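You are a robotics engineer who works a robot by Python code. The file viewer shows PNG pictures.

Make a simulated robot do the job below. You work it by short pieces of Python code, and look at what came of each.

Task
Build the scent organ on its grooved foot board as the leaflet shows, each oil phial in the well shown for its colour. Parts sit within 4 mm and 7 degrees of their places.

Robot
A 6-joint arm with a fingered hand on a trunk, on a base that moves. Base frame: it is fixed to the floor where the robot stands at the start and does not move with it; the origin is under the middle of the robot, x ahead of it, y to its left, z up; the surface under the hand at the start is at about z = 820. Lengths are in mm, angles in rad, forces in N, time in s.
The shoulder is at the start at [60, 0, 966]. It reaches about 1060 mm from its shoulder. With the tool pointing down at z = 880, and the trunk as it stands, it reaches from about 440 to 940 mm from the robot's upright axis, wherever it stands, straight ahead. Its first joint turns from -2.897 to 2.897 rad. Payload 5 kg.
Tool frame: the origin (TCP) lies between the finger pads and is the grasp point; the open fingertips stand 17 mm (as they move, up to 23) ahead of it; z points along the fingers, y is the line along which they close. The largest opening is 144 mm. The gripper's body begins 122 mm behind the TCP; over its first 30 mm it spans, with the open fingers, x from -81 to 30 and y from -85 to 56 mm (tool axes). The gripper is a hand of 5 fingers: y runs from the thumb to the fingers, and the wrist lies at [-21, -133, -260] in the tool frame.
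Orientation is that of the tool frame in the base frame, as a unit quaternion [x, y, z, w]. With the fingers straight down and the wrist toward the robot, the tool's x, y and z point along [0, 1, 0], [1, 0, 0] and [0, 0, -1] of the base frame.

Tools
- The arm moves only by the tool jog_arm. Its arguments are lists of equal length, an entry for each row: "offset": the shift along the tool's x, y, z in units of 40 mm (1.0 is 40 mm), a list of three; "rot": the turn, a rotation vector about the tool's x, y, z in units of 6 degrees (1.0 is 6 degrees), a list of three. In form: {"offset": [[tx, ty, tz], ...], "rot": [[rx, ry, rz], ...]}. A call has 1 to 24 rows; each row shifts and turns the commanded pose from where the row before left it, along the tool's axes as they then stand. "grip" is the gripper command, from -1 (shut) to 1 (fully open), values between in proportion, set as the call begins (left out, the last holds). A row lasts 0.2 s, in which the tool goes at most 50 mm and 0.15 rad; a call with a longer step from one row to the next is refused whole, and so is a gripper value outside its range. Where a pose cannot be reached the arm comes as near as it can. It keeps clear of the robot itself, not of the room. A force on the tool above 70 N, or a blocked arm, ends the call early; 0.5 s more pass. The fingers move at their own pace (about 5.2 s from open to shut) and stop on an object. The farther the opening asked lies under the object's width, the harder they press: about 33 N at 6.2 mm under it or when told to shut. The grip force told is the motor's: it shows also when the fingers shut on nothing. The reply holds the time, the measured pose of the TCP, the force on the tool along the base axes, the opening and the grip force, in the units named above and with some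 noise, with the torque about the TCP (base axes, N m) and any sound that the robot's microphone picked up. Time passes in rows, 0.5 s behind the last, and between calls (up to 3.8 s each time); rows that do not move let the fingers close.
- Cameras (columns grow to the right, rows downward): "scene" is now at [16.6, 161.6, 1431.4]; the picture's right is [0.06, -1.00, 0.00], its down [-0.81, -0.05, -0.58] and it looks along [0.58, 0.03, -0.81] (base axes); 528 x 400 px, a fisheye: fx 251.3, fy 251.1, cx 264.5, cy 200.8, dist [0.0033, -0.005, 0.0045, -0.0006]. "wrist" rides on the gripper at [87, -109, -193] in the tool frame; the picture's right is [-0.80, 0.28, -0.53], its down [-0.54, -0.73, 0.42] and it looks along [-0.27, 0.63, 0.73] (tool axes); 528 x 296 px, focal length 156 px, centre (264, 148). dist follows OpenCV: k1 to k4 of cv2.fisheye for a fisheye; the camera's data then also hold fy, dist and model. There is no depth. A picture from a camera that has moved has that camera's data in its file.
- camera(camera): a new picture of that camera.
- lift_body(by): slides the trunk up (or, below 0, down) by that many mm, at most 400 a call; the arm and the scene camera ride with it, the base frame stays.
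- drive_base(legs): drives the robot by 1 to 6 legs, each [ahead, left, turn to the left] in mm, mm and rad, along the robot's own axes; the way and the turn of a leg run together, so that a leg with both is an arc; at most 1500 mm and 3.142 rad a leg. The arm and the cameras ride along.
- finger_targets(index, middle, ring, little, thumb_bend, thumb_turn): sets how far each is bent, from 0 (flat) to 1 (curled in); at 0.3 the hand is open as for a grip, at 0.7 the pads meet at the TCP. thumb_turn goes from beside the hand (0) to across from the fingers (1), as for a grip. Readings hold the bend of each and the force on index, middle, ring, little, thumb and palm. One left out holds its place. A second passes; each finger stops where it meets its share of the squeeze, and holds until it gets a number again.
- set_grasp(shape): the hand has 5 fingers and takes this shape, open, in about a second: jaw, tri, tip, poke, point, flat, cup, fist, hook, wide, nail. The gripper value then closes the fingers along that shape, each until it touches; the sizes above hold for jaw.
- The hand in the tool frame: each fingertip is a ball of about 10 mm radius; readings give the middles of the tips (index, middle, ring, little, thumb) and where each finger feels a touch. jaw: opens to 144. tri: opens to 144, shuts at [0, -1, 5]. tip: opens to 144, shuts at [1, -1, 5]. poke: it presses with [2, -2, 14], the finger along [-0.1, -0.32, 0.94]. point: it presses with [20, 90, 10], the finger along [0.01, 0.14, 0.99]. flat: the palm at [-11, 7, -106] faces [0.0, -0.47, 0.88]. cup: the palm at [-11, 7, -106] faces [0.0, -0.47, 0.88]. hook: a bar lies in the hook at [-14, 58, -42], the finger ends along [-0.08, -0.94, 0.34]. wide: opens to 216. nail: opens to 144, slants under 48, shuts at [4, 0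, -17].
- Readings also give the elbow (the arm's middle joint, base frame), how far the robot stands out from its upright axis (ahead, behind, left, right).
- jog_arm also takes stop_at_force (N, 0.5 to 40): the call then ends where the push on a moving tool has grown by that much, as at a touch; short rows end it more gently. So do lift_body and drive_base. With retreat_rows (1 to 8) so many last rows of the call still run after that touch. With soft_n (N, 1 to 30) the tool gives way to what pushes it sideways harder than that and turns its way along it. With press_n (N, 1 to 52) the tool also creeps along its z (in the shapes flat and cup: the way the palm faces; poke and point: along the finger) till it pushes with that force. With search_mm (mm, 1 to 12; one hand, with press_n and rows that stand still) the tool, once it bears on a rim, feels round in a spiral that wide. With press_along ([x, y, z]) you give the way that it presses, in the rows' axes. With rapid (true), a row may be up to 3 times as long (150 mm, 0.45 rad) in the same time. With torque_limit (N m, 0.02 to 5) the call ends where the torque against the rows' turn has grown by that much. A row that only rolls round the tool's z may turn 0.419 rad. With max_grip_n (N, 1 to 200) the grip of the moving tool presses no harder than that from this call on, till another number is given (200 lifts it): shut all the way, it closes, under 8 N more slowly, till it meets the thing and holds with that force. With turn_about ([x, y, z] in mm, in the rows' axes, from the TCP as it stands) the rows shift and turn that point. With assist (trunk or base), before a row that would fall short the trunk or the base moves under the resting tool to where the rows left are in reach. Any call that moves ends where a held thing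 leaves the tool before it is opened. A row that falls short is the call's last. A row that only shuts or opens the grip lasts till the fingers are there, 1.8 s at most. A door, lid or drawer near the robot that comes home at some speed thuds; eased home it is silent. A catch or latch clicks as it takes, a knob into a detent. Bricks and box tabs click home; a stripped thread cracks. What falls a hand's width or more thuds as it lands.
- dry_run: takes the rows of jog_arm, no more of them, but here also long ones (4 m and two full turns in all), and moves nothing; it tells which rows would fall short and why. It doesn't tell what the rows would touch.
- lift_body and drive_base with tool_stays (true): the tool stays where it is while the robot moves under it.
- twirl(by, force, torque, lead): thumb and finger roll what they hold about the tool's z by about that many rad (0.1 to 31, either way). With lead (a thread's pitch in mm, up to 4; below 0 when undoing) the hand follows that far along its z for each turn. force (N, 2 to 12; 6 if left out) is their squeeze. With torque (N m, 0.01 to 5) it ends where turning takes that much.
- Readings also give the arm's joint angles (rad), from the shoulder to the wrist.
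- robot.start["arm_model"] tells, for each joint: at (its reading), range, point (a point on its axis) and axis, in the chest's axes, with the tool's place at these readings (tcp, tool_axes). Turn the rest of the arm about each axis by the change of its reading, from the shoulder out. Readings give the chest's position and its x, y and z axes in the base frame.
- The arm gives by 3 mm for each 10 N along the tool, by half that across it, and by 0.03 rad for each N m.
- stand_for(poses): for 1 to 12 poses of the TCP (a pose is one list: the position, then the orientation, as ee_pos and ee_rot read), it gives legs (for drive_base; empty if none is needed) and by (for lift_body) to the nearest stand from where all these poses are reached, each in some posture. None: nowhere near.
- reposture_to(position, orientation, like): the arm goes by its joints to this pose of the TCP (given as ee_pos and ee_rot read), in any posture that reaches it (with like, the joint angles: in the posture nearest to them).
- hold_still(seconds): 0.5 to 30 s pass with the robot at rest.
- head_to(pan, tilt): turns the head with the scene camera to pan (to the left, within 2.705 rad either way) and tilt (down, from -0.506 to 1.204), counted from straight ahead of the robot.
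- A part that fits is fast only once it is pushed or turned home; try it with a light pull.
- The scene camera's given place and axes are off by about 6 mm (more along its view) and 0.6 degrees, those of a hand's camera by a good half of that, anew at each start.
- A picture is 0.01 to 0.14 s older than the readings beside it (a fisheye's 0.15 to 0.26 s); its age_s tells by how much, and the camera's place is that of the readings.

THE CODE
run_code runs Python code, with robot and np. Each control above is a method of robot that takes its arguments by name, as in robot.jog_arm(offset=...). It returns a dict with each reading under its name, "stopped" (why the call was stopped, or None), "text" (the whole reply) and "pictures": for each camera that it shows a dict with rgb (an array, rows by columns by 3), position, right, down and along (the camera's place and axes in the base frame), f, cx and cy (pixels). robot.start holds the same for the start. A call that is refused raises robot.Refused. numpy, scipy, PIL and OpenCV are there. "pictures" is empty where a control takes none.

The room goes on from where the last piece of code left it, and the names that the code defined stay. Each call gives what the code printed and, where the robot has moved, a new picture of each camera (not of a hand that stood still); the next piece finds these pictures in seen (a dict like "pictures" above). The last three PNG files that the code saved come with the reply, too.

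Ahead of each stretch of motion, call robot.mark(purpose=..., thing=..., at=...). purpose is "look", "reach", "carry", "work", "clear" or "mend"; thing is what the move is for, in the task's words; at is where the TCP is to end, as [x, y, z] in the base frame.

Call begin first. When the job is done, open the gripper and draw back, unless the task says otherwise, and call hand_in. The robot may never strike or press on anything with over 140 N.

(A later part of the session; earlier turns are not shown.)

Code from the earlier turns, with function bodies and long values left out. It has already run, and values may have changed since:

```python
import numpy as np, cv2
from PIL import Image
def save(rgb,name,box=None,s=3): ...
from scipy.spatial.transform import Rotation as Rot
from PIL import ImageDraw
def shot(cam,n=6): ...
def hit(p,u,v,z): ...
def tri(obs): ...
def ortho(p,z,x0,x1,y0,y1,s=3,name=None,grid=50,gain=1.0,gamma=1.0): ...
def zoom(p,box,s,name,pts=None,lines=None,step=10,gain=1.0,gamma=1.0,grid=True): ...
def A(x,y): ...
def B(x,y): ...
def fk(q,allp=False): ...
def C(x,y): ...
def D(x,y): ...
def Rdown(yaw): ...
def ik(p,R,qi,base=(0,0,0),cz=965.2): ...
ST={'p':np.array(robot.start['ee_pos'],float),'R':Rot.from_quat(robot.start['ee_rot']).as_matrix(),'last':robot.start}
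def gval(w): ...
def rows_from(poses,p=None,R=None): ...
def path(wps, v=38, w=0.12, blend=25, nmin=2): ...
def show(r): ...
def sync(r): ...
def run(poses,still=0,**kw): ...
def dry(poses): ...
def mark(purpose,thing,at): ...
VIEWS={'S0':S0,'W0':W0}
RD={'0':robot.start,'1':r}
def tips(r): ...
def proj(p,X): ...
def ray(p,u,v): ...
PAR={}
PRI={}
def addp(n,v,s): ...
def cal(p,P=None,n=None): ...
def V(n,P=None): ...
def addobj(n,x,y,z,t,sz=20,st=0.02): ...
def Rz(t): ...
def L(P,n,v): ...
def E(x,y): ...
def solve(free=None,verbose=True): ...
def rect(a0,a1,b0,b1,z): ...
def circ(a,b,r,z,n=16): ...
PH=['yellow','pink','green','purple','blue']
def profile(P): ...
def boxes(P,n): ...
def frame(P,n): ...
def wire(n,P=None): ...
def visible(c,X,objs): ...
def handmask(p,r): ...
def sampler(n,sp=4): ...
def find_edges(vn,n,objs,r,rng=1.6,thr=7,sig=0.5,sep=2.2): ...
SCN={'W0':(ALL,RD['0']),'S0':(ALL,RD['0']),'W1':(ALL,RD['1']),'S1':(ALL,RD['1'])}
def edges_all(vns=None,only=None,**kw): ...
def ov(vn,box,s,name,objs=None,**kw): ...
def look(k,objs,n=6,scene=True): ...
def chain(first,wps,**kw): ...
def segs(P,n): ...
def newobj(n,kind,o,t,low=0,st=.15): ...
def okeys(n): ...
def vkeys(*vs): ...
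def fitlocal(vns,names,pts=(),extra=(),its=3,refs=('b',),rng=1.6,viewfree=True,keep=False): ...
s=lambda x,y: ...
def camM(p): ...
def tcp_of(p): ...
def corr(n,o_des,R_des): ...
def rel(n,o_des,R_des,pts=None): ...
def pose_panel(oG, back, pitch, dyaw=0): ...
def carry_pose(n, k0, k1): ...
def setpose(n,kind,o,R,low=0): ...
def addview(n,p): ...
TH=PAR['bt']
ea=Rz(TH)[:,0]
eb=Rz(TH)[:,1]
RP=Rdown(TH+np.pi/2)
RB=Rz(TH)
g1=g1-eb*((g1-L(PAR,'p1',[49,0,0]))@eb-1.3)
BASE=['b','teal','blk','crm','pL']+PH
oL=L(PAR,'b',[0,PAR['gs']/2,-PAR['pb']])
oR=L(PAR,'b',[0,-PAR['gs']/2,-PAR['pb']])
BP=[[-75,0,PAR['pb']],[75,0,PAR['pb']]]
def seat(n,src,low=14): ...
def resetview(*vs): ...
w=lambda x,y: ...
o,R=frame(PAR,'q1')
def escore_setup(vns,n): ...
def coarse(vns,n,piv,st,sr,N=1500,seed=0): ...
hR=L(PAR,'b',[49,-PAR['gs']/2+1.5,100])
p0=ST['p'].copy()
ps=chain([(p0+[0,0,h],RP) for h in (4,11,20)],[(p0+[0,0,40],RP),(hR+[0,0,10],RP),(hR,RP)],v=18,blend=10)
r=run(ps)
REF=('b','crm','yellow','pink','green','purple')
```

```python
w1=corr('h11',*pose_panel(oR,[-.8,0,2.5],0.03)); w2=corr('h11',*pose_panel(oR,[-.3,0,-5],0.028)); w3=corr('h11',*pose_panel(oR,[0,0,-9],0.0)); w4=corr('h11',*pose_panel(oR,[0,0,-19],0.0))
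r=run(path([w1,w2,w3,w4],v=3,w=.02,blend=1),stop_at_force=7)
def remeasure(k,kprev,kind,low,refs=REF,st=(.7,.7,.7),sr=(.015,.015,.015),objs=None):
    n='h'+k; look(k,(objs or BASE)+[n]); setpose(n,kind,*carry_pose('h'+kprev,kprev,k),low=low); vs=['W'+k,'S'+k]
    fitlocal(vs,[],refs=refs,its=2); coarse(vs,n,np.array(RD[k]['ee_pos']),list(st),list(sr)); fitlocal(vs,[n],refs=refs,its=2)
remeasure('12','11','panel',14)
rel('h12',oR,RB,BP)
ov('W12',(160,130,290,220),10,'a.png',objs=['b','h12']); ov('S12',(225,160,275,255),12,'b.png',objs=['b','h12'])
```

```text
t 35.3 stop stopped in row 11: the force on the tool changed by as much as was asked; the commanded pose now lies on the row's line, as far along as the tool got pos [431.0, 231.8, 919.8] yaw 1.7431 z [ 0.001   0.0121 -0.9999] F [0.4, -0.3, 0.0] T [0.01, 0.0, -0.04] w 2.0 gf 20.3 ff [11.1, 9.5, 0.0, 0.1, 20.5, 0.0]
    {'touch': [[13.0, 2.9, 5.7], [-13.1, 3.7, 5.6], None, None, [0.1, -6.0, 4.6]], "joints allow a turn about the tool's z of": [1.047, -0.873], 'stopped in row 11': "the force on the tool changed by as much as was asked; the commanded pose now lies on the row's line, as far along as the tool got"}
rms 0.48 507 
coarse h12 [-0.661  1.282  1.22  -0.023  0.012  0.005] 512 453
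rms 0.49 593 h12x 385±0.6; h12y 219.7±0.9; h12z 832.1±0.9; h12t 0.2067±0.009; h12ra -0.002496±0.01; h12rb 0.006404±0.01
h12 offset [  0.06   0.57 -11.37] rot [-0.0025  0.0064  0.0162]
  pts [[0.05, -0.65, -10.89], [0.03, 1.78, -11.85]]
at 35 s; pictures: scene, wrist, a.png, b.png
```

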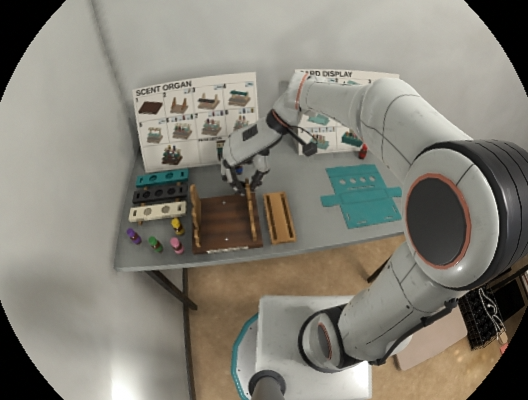

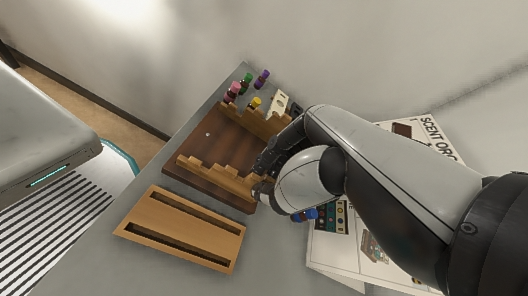

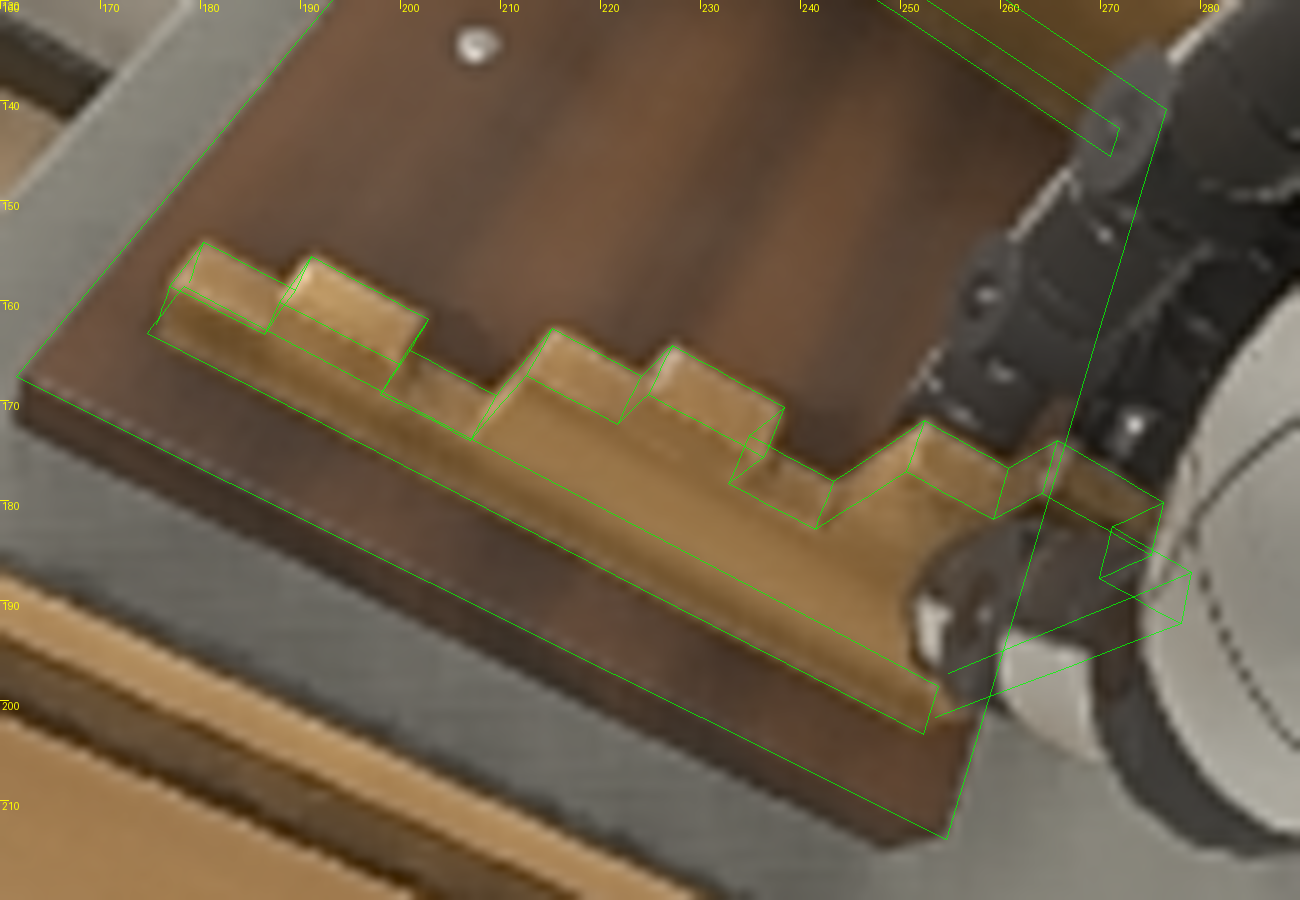

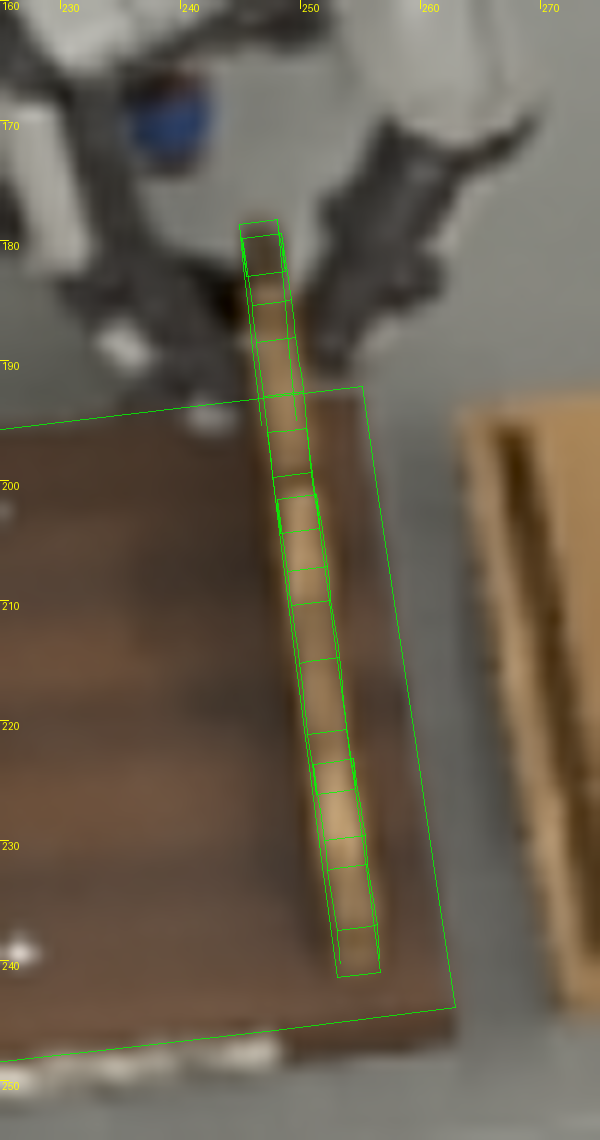

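```python
def toolhit(k,u,v,x):
    p=V('W'+k); o,R=tcp_of(VIEWS['W'+k]); c=R.T@(p['position']-o); d=R.T@ray(p,u,v); return (c+d*(x-c[0])/d[0]).round(1)
for x in (19,23):
    print(toolhit('4',130+860/6,60+488/6,x),toolhit('4',130+772/6,60+595/6,x),'| w24',toolhit('1',*E(985,330),x),toolhit('1',*E(870,465),x))
def toolortho(vn,k,x,name,s=6):
    p=V(vn); o,R=tcp_of(VIEWS['W'+k]); ys=np.arange(100,-100,-1/s); zs=np.arange(-110,30,1/s); Z,Y=np.meshgrid(zs,ys,indexing='ij')
    uv=proj(p,o+np.stack([Y*0+x,Y,Z],-1)@R.T).astype(np.float32)-.5
    im=cv2.remap(np.asarray(p['rgb'],np.float32),uv[...,0],uv[...,1],cv2.INTER_CUBIC); im=Image.fromarray((255*np.clip(im/255,0,1)**.7).astype(np.uint8)); d=ImageDraw.Draw(im,'RGBA')
    for y in range(-100,100,10): d.line([((100-y)*s,0),((100-y)*s,im.height)],fill=(0,255,0,50)); d.text(((100-y)*s,0),str(y))
    for z in range(-110,30,10): d.line([(0,(z+110)*s),(im.width,(z+110)*s)],fill=(0,255,0,50)); d.text((0,(z+110)*s),str(z))
    im.save(name)
toolortho('W1','1',12,'a.png'); toolortho('S4','4',12,'b.png'); toolortho('S9','9',0,'c.png')
```

```text
[ 19.   52.9 -29. ] [19.  33.3  4.3] | w24 [ 19.   63.1 -27.7] [19.  47.9  3. ]
[ 23.   43.4 -38.6] [23.  25.  -7.2] | w24 [ 23.   53.  -37.4] [23.  38.6 -8.5]
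at 35 s; pictures: a.png, b.png, c.png
```

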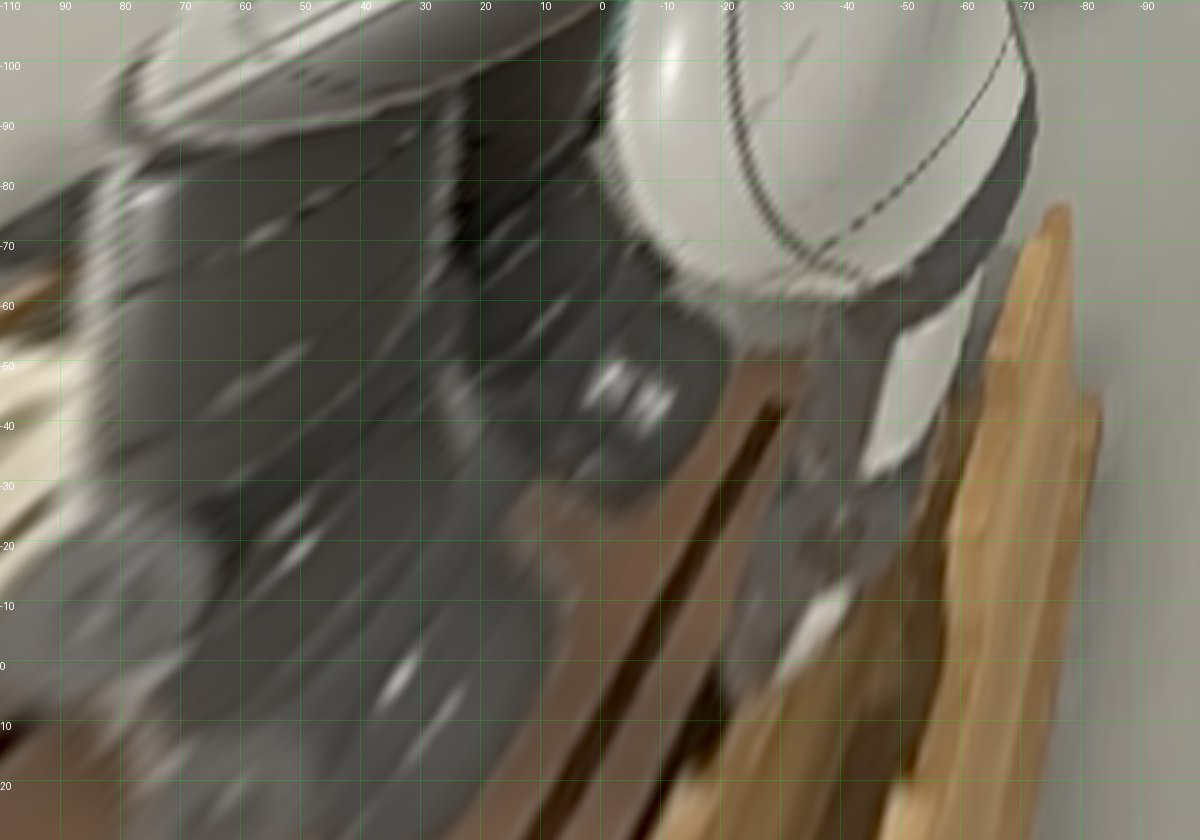

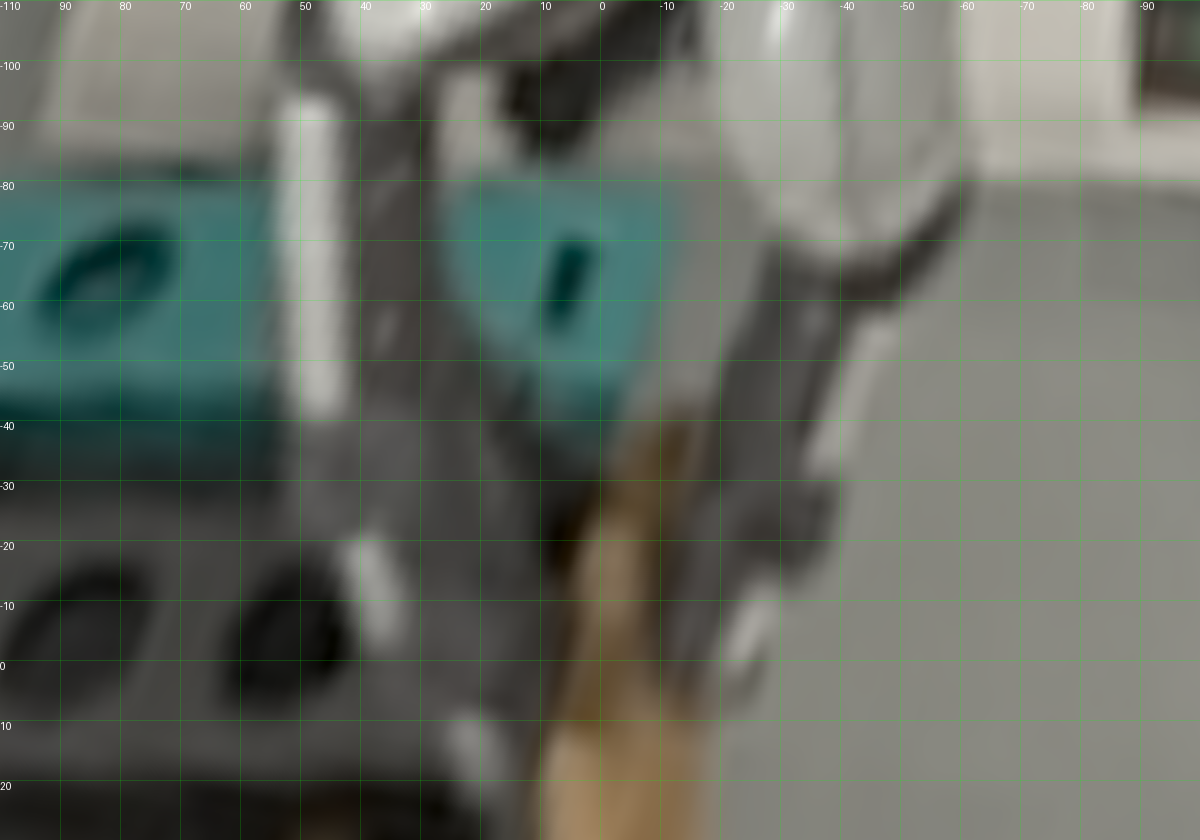

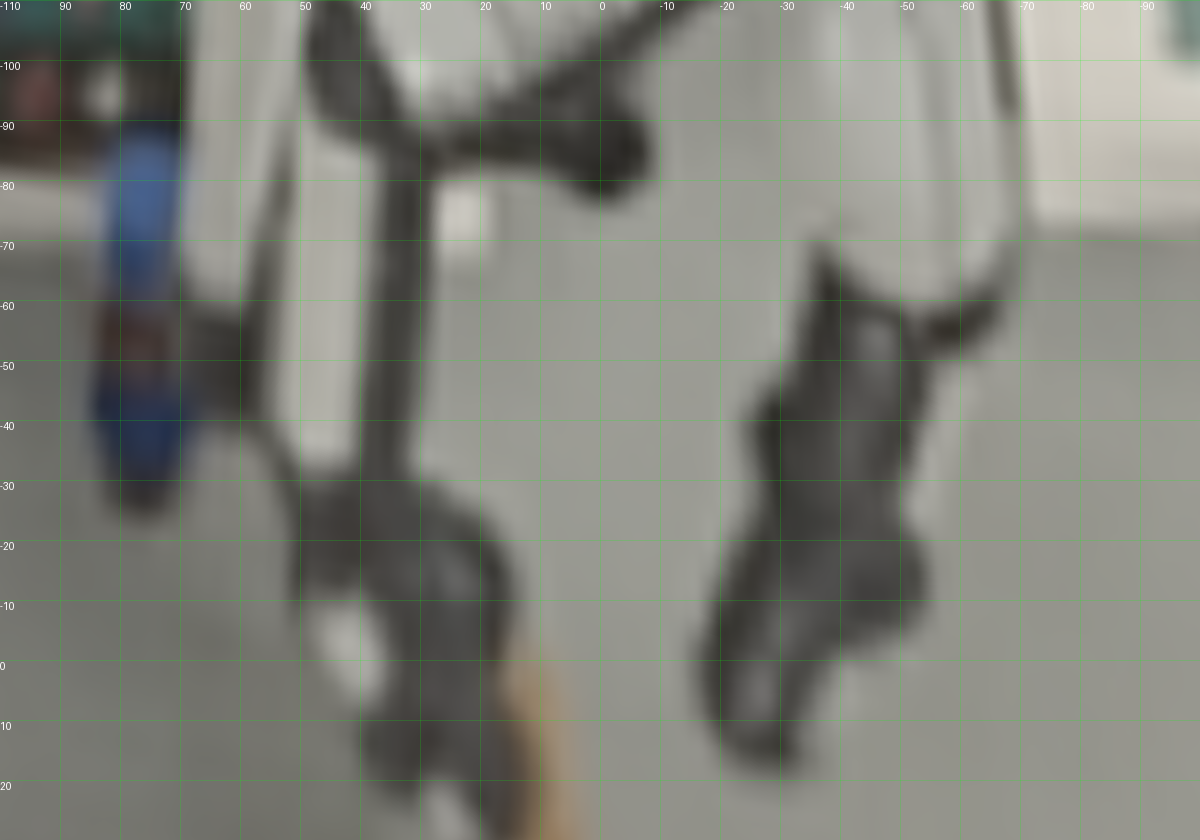

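```python
LF=[tri([(V('W0'),134.3,103.7),(V('S0'),145.4,173.0)]),tri([(V('W0'),270.3,165.8),(V('S0'),261.6,159.8),(V('W1'),921/3,722/3)]),tri([(V('W0'),328.3,88.3),(V('S1'),255.7,72.2)])]
ot=frame(PAR,'teal')[0]
for X,e in LF: print(X,e,(RB.T@(X-ot)).round(1))
for n in ('blk','crm'): print(n,(RB.T@(frame(PAR,n)[0]-ot)).round(1))
print('table corner',(RB.T@(tri([(V('W1'),770/3,218/3),(V('W4'),130+562/6,60+160/6),(V('S1'),343/3,803/3)])[0]-ot)).round(1))
RS=Rdown(PAR['blkt'])
gB=L(PAR,'blk',[.7,0,0]); print(gB)
p0=ST['p'].copy(); R0=ST['R'].copy()
ps=chain([(p0+[0,0,h],R0) for h in (6,16)],[(p0+[0,0,60],R0),((p0*.35+gB*.65)*[1,1,0]+[0,0,985],Rdown(TH+.45)),(gB+[0,0,75]-eb*20,Rdown(TH+.06)),(gB+[0,0,32],RS)],v=38,w=.125,blend=25)
print([tuple(np.round([(p-p0)@eb,p[2]]).tolist()) for p,_ in ps]); d=dry(ps)
```

```text
[569.4 630.5 812.6] [array([-0.81, -0.16]), array([ 0.4 , -0.16])] [ 61.7  81.7 -31.2]
[632.5 205.8 820.9] [array([-0.27,  0.27]), array([ 0.06, -0.16]), array([0.29, 0.17])] [  43.3 -347.3  -22.9]
[ 780.6  230.1 1083.9] [array([-0.36,  0.61]), array([-0.13, -0.51])] [ 193.3 -351.5  240.1]
blk [-68.8  -0.3   0. ]
crm [-137.1   -0.4    0. ]
table corner [-306.7  136.3  -24.1]
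[457.50119539 525.38335164 843.80665224]
[(0.0, 926.0), (0.0, 936.0), (0.0, 950.0), (3.0, 974.0), (19.0, 980.0), (39.0, 981.0), (59.0, 981.0), (78.0, 982.0), (98.0, 983.0), (118.0, 983.0), (137.0, 984.0), (157.0, 984.0), (177.0, 984.0), (199.0, 972.0), (223.0, 952.0), (247.0, 932.0), (268.0, 908.0), (278.0, 887.0), (283.0, 876.0)]
19 every row is in reach
fingertips at the last pose, as now bent (base frame): [[466.0, 539.0, 869.0], [472.0, 514.0, 869.0], [460.0, 488.0, 968.0], [461.0, 471.0, 975.0], [445.0, 521.0, 871.0]]
at 35 s; pictures: scene, wrist
```

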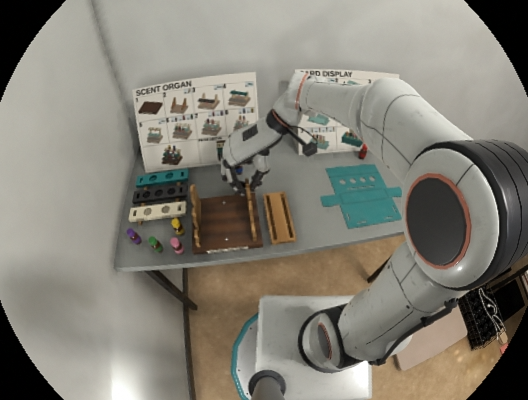

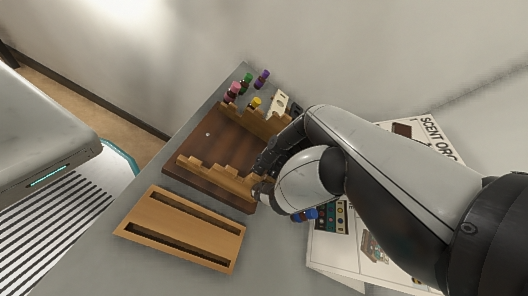

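```python
mark('clear','second side panel',p0+[0,0,60])
r=run([],still=1,grip=gval(20))
mark('reach','black shelf',gB)
r=run(ps,grip=gval(49)); print(r['fingertips'])
PAR['h12z']=PAR['pLz']; PAR['h12t']=TH; seat('pR','h12'); BASE=['b','teal','blk','crm','pL','pR']+PH
look('13',BASE)
fitlocal(['W13','S13'],[],refs=('b','teal','blk','crm','yellow','pink','green','purple'),its=3,rng=2)
print({k:round(PAR[k],4) for k in vkeys('W13','S13')})
def tcp_cal(k):
    p=VIEWS['W'+k]; a=cal(p,PAR,None); b=V('W'+k); o,R=tcp_of(p); dR=camM(b)@camM(a).T
    return b['position']+dR@(o-a['position']),dR@R
def tips_cal(k): o,R=tcp_cal(k); return (o+np.array(RD[k]['fingertips'])@R.T)[[0,1,4]]
o,R=frame(PAR,'blk'); print(((tips(r)-o)@R)[[0,1,4]].round(1),((tips_cal('13')-o)@R).round(1))
ov('W13',(0,0,400,296),4,'a.png',pts=tips_cal('13')); ov('S13',(110,140,280,260),8,'b.png',pts=tips_cal('13'))
```

```text
t 36.8 stop None pos [432.2, 231.2, 918.6] yaw 1.7431 z [ 0.001   0.0121 -0.9999] F [0.0, 0.7, 0.3] T [-0.03, -0.02, -0.01] w 19.2 gf 0.0 ff [0.0, 0.0, 0.1, 0.0, 0.1, 0.0]
    {'mean force': [0.21, 0.05, 0.6], "joints allow a turn about the tool's z of": [1.047, -0.873]}
t 41.3 stop None pos [459.1, 526.7, 875.7] yaw 0.1898 z [ 0.0013  0.0015 -1.    ] F [-0.1, -0.1, 0.2] T [0.0, 0.0, -0.02] w 45.9 gf 0.1 ff [0.0, 0.0, 0.1, 0.1, 0.0, 0.1]
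    {"joints allow a turn about the tool's z of": [1.396, -0.524]}
[[11.4, 34.2, 6.3], [-12.1, 34.3, 6.0], [-35.2, -9.9, -78.4], [-51.5, -11.1, -88.2], [-0.1, -35.2, 4.6]]
rms 0.5 412 
{'W13_tx': np.float64(-0.9722), 'W13_ty': np.float64(-0.4163), 'W13_tz': np.float64(-0.0533), 'W13_rx': np.float64(0.002), 'W13_ry': np.float64(-0.0022), 'W13_rz': np.float64(-0.0015), 'S13_tx': np.float64(0.0315), 'S13_ty': np.float64(-0.0572), 'S13_tz': np.float64(0.0342), 'S13_rx': np.float64(0.0004), 'S13_ry': np.float64(0.0001), 'S13_rz': np.float64(-0.0004)}
[[ 36.8  12.3  25.7]
 [ 36.8 -11.2  25.9]
 [-32.7   1.   27.2]] [[ 38.6  12.4  25.8]
 [ 38.7 -11.1  26. ]
 [-30.8   1.   27.5]]
at 41 s; pictures: scene, wrist, a.png, b.png
```

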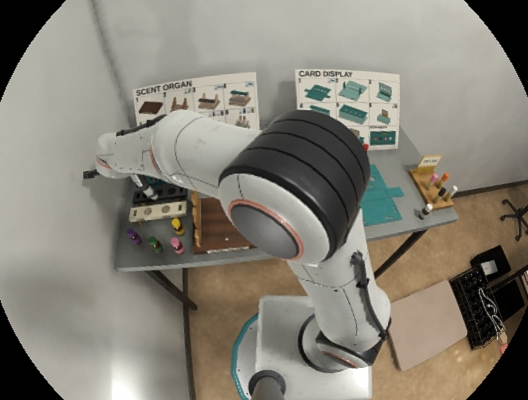

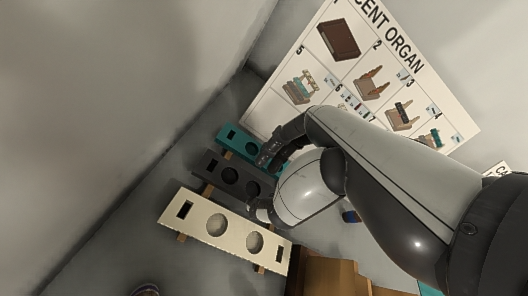

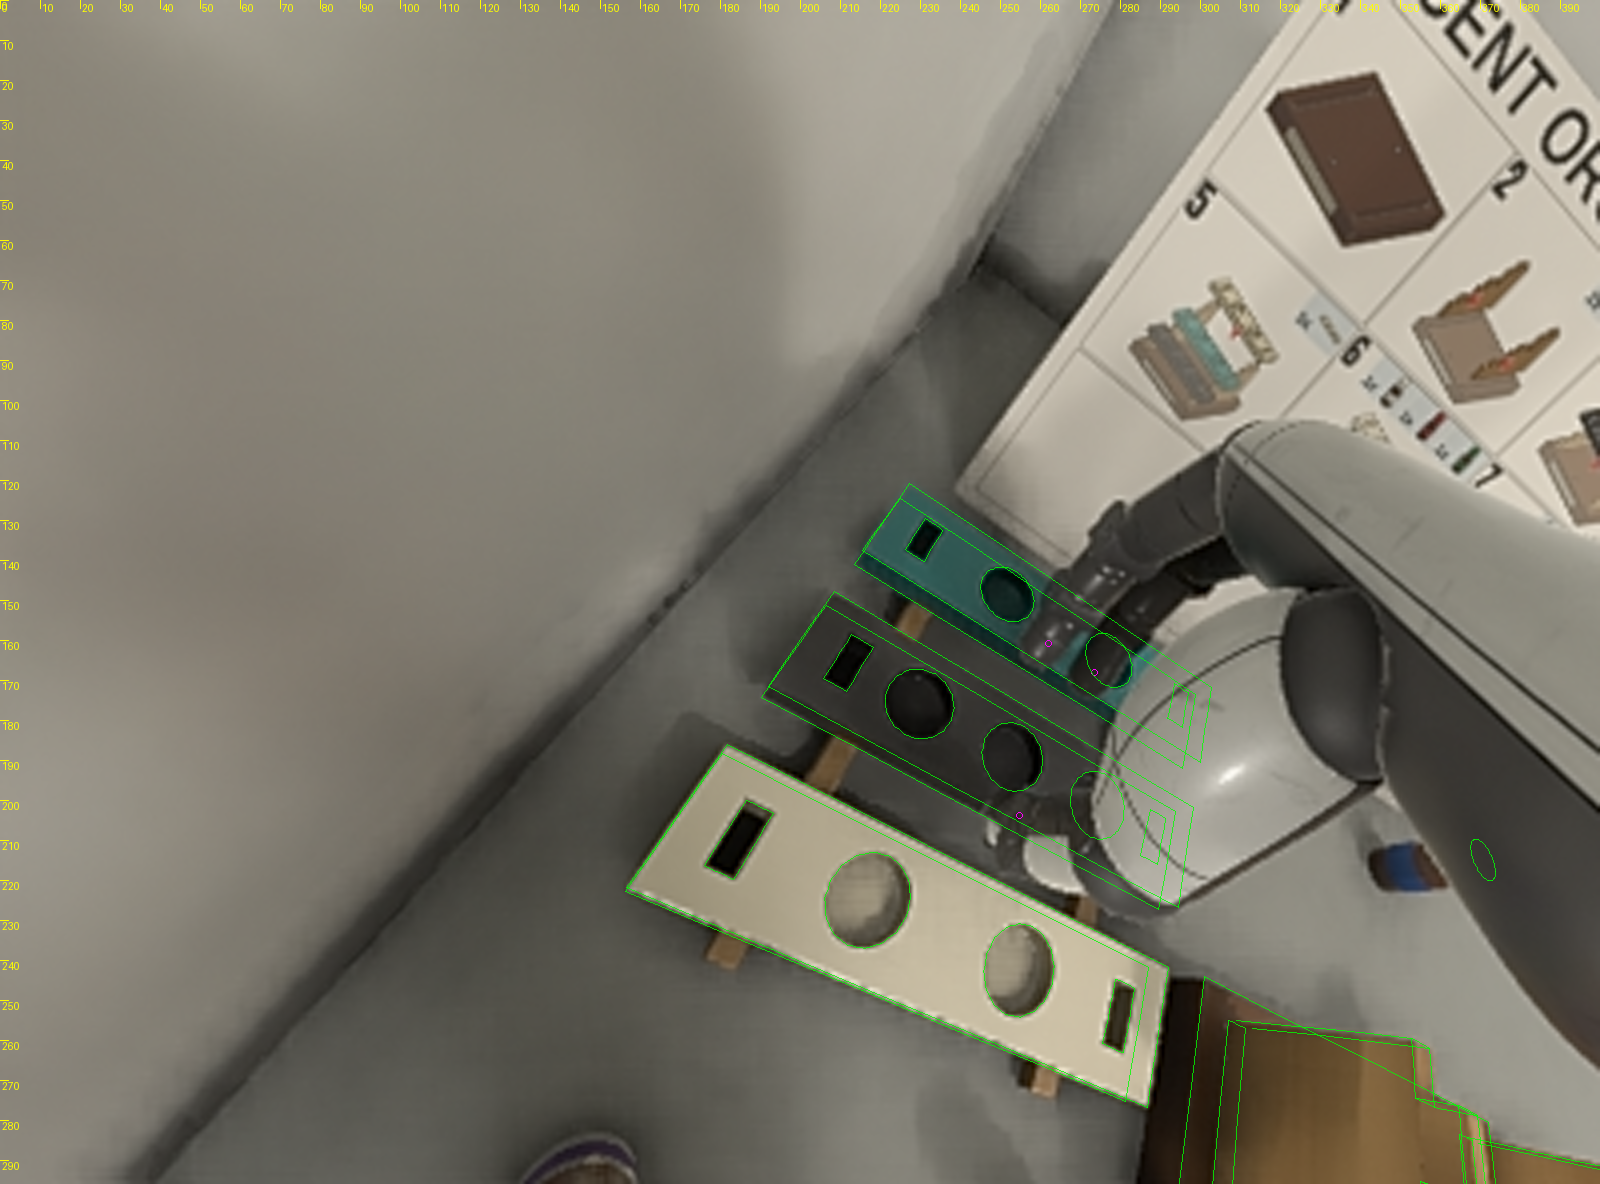

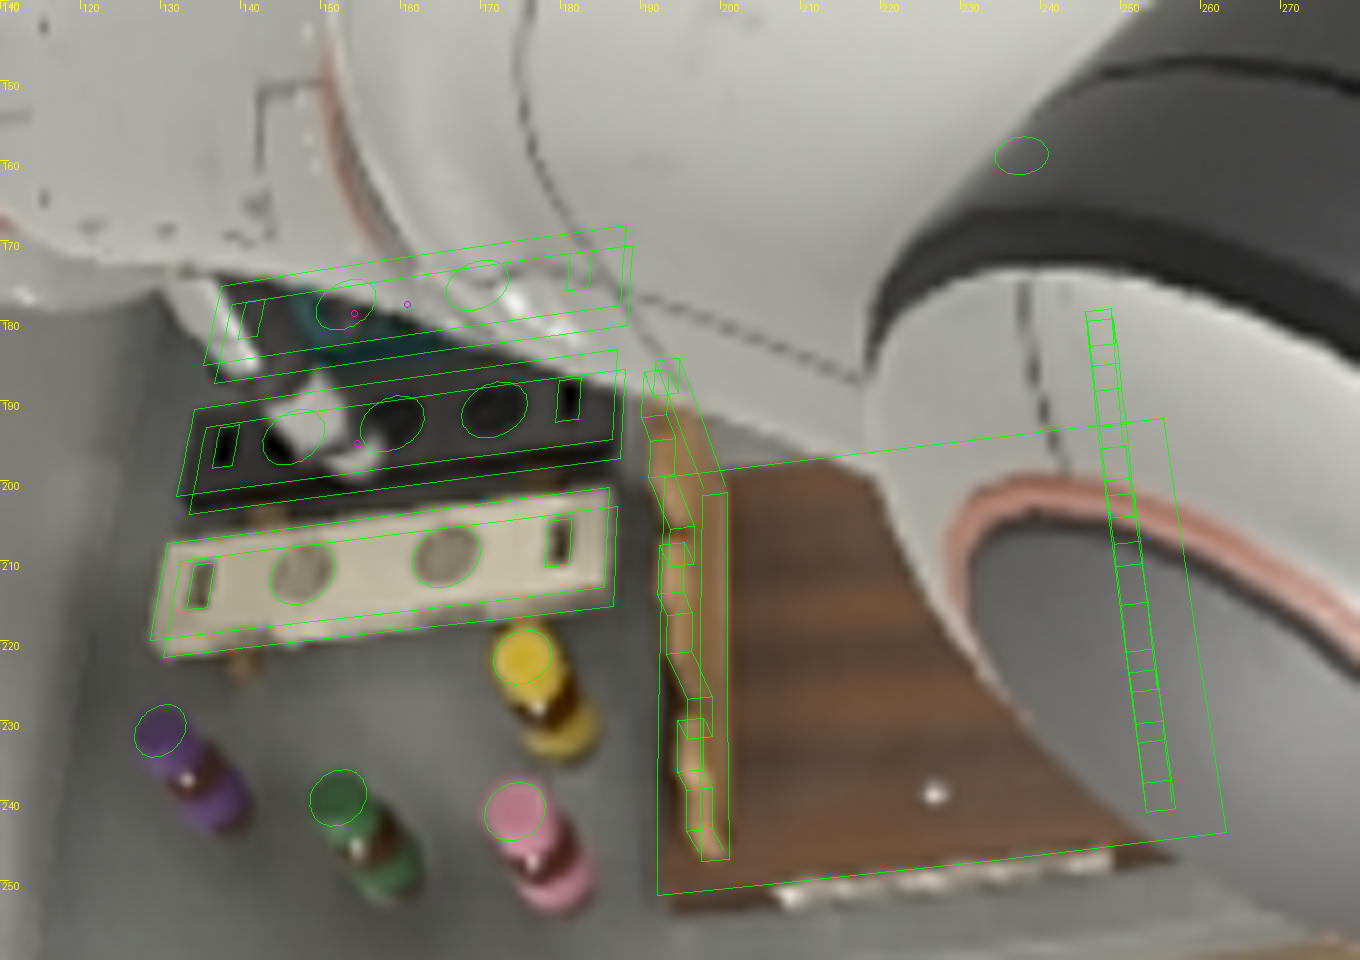

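```python
p0=ST['p'].copy(); q=p0-ea*2.7-eb*.8
r=run(path([(q-[0,0,14],RS),(q-[0,0,31.5],RS)],v=5,blend=4),stop_at_force=5); print(r['fingertips'])
look('14',BASE)
fitlocal(['W14'],[],refs=('b','blk','pL'),its=2,rng=2)
o,R=frame(PAR,'blk'); print(((tips(r)-o)@R)[[0,1,4]].round(1),((tips_cal('14')-o)@R).round(1))
ov('W14',(130,90,330,296),6,'a.png',pts=tips_cal('14'),gain=1.4); ov('S14',(120,160,200,240),12,'b.png',pts=tips_cal('14'))
```

```text
t 43.5 stop stopped in row 8: the force on the tool changed by as much as was asked; the commanded pose now lies on the row's line, as far along as the tool got pos [457.6, 523.8, 854.3] yaw 0.1913 z [ 0.0041  0.0018 -1.    ] F [-0.9, 0.5, 1.1] T [-0.01, -0.08, -0.02] w 47.0 gf 0.0 ff [0.0, 1.6, 0.1, 0.0, 0.0, 0.0]
    {'touch': [None, [-12.0, 49.1, 6.7], None, None, None], "joints allow a turn about the tool's z of": [1.571, -0.524], 'stopped in row 8': "the force on the tool changed by as much as was asked; the commanded pose now lies on the row's line, as far along as the tool got"}
[[11.4, 34.2, 6.3], [-12.1, 34.3, 6.0], [-35.2, -9.9, -78.4], [-51.5, -11.1, -88.2], [-0.6, -35.4, 3.3]]
rms 0.5 140 
[[ 34.7   9.8   4.4]
 [ 34.8 -13.7   4.6]
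 [-34.9  -2.1   7. ]] [[ 35.3  11.2   2.7]
 [ 35.4 -12.3   2.9]
 [-34.3  -0.8   5.4]]
at 43 s; pictures: scene, wrist, a.png, b.png
```

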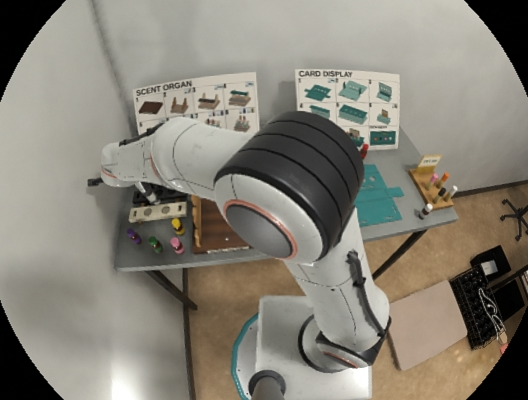

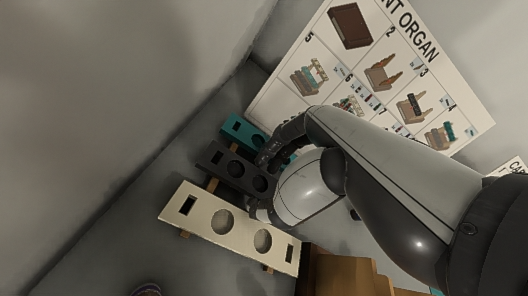

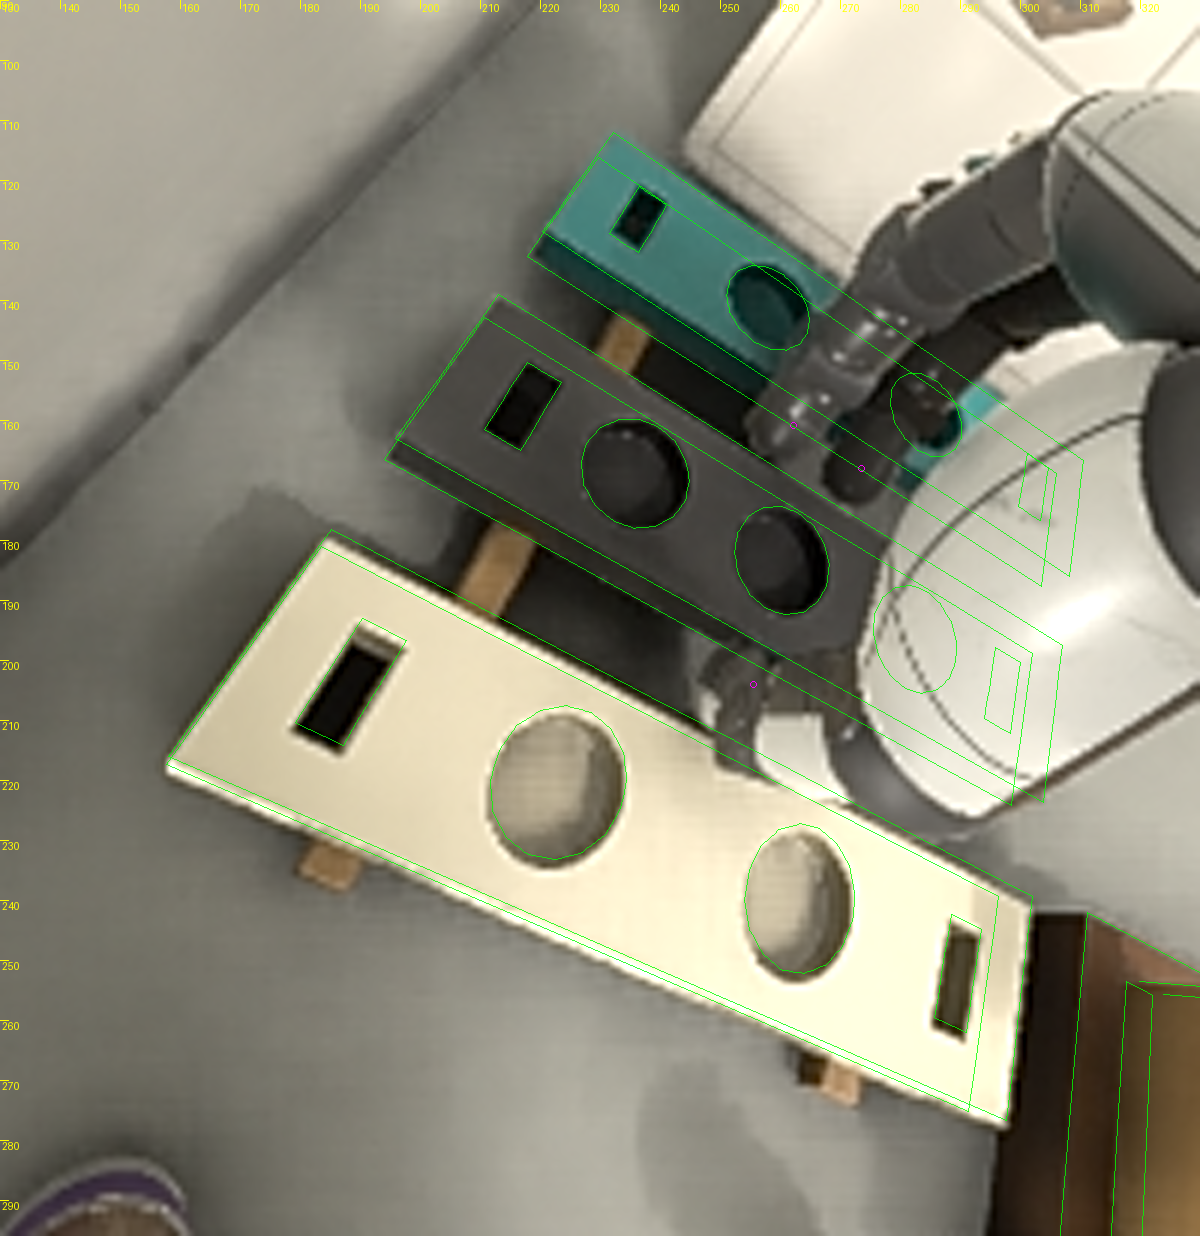

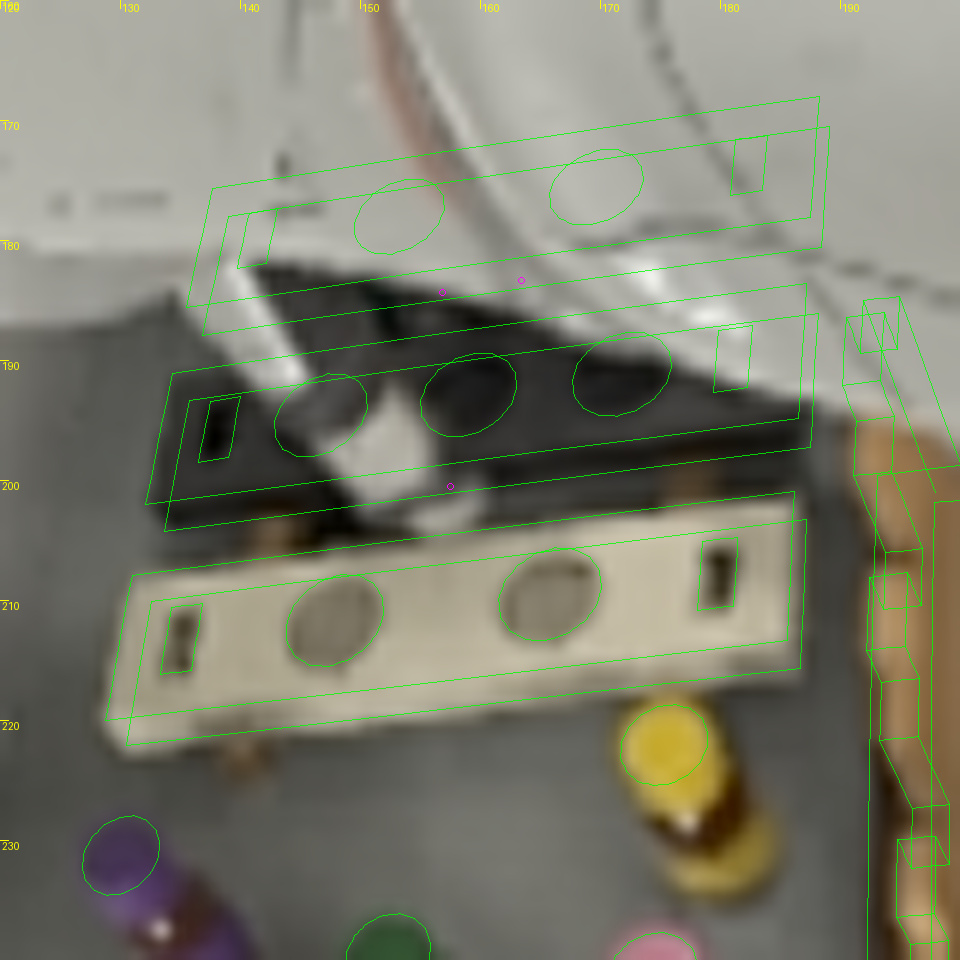

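```python
p0=ST['p'].copy()
r=run([(p0-ea*a+eb*.8*a/12-[0,0,h],RS) for a,h in ((2.5,.3),(5,2),(7.5,4),(10,6.2),(12,8.3))],stop_at_force=6); print(r['fingertips'])
look('15',BASE)
fitlocal(['W15'],[],refs=('b','teal','pL'),its=2,rng=2)
ov('W15',(130,90,330,296),6,'a.png',pts=tips_cal('15'),gain=1.4); ov('S15',(120,160,200,240),12,'b.png',pts=tips_cal('15'))
print(((tips(r)-o)@R)[[0,1,4]].round(1),((tips_cal('15')-o)@R).round(1))
```

```text
t 45.0 stop None pos [443.5, 522.1, 843.1] yaw 0.1926 z [-2.8e-03 -3.0e-04 -1.0e+00] F [0.1, 0.0, 1.4] T [-0.03, -0.03, 0.02] w 47.6 gf 0.1 ff [0.0, 1.1, 0.0, 0.0, 0.5, 0.0]
    {'touch': [None, [-12.3, 63.1, -3.4], None, None, [-0.1, -51.4, -1.8]], "joints allow a turn about the tool's z of": [1.745, -0.524]}
[[12.6, 34.4, 6.5], [-12.1, 34.3, 6.0], [-35.2, -9.9, -78.4], [-51.5, -11.1, -88.2], [-0.6, -35.4, 3.3]]
rms 0.66 117 
[[ 20.7  12.   -7.3]
 [ 20.6 -12.7  -6.8]
 [-49.1  -1.1  -3.9]] [[ 21.4  11.9  -8. ]
 [ 21.3 -12.8  -7.5]
 [-48.4  -1.4  -4.3]]
at 45 s; pictures: scene, wrist, a.png, b.png
```

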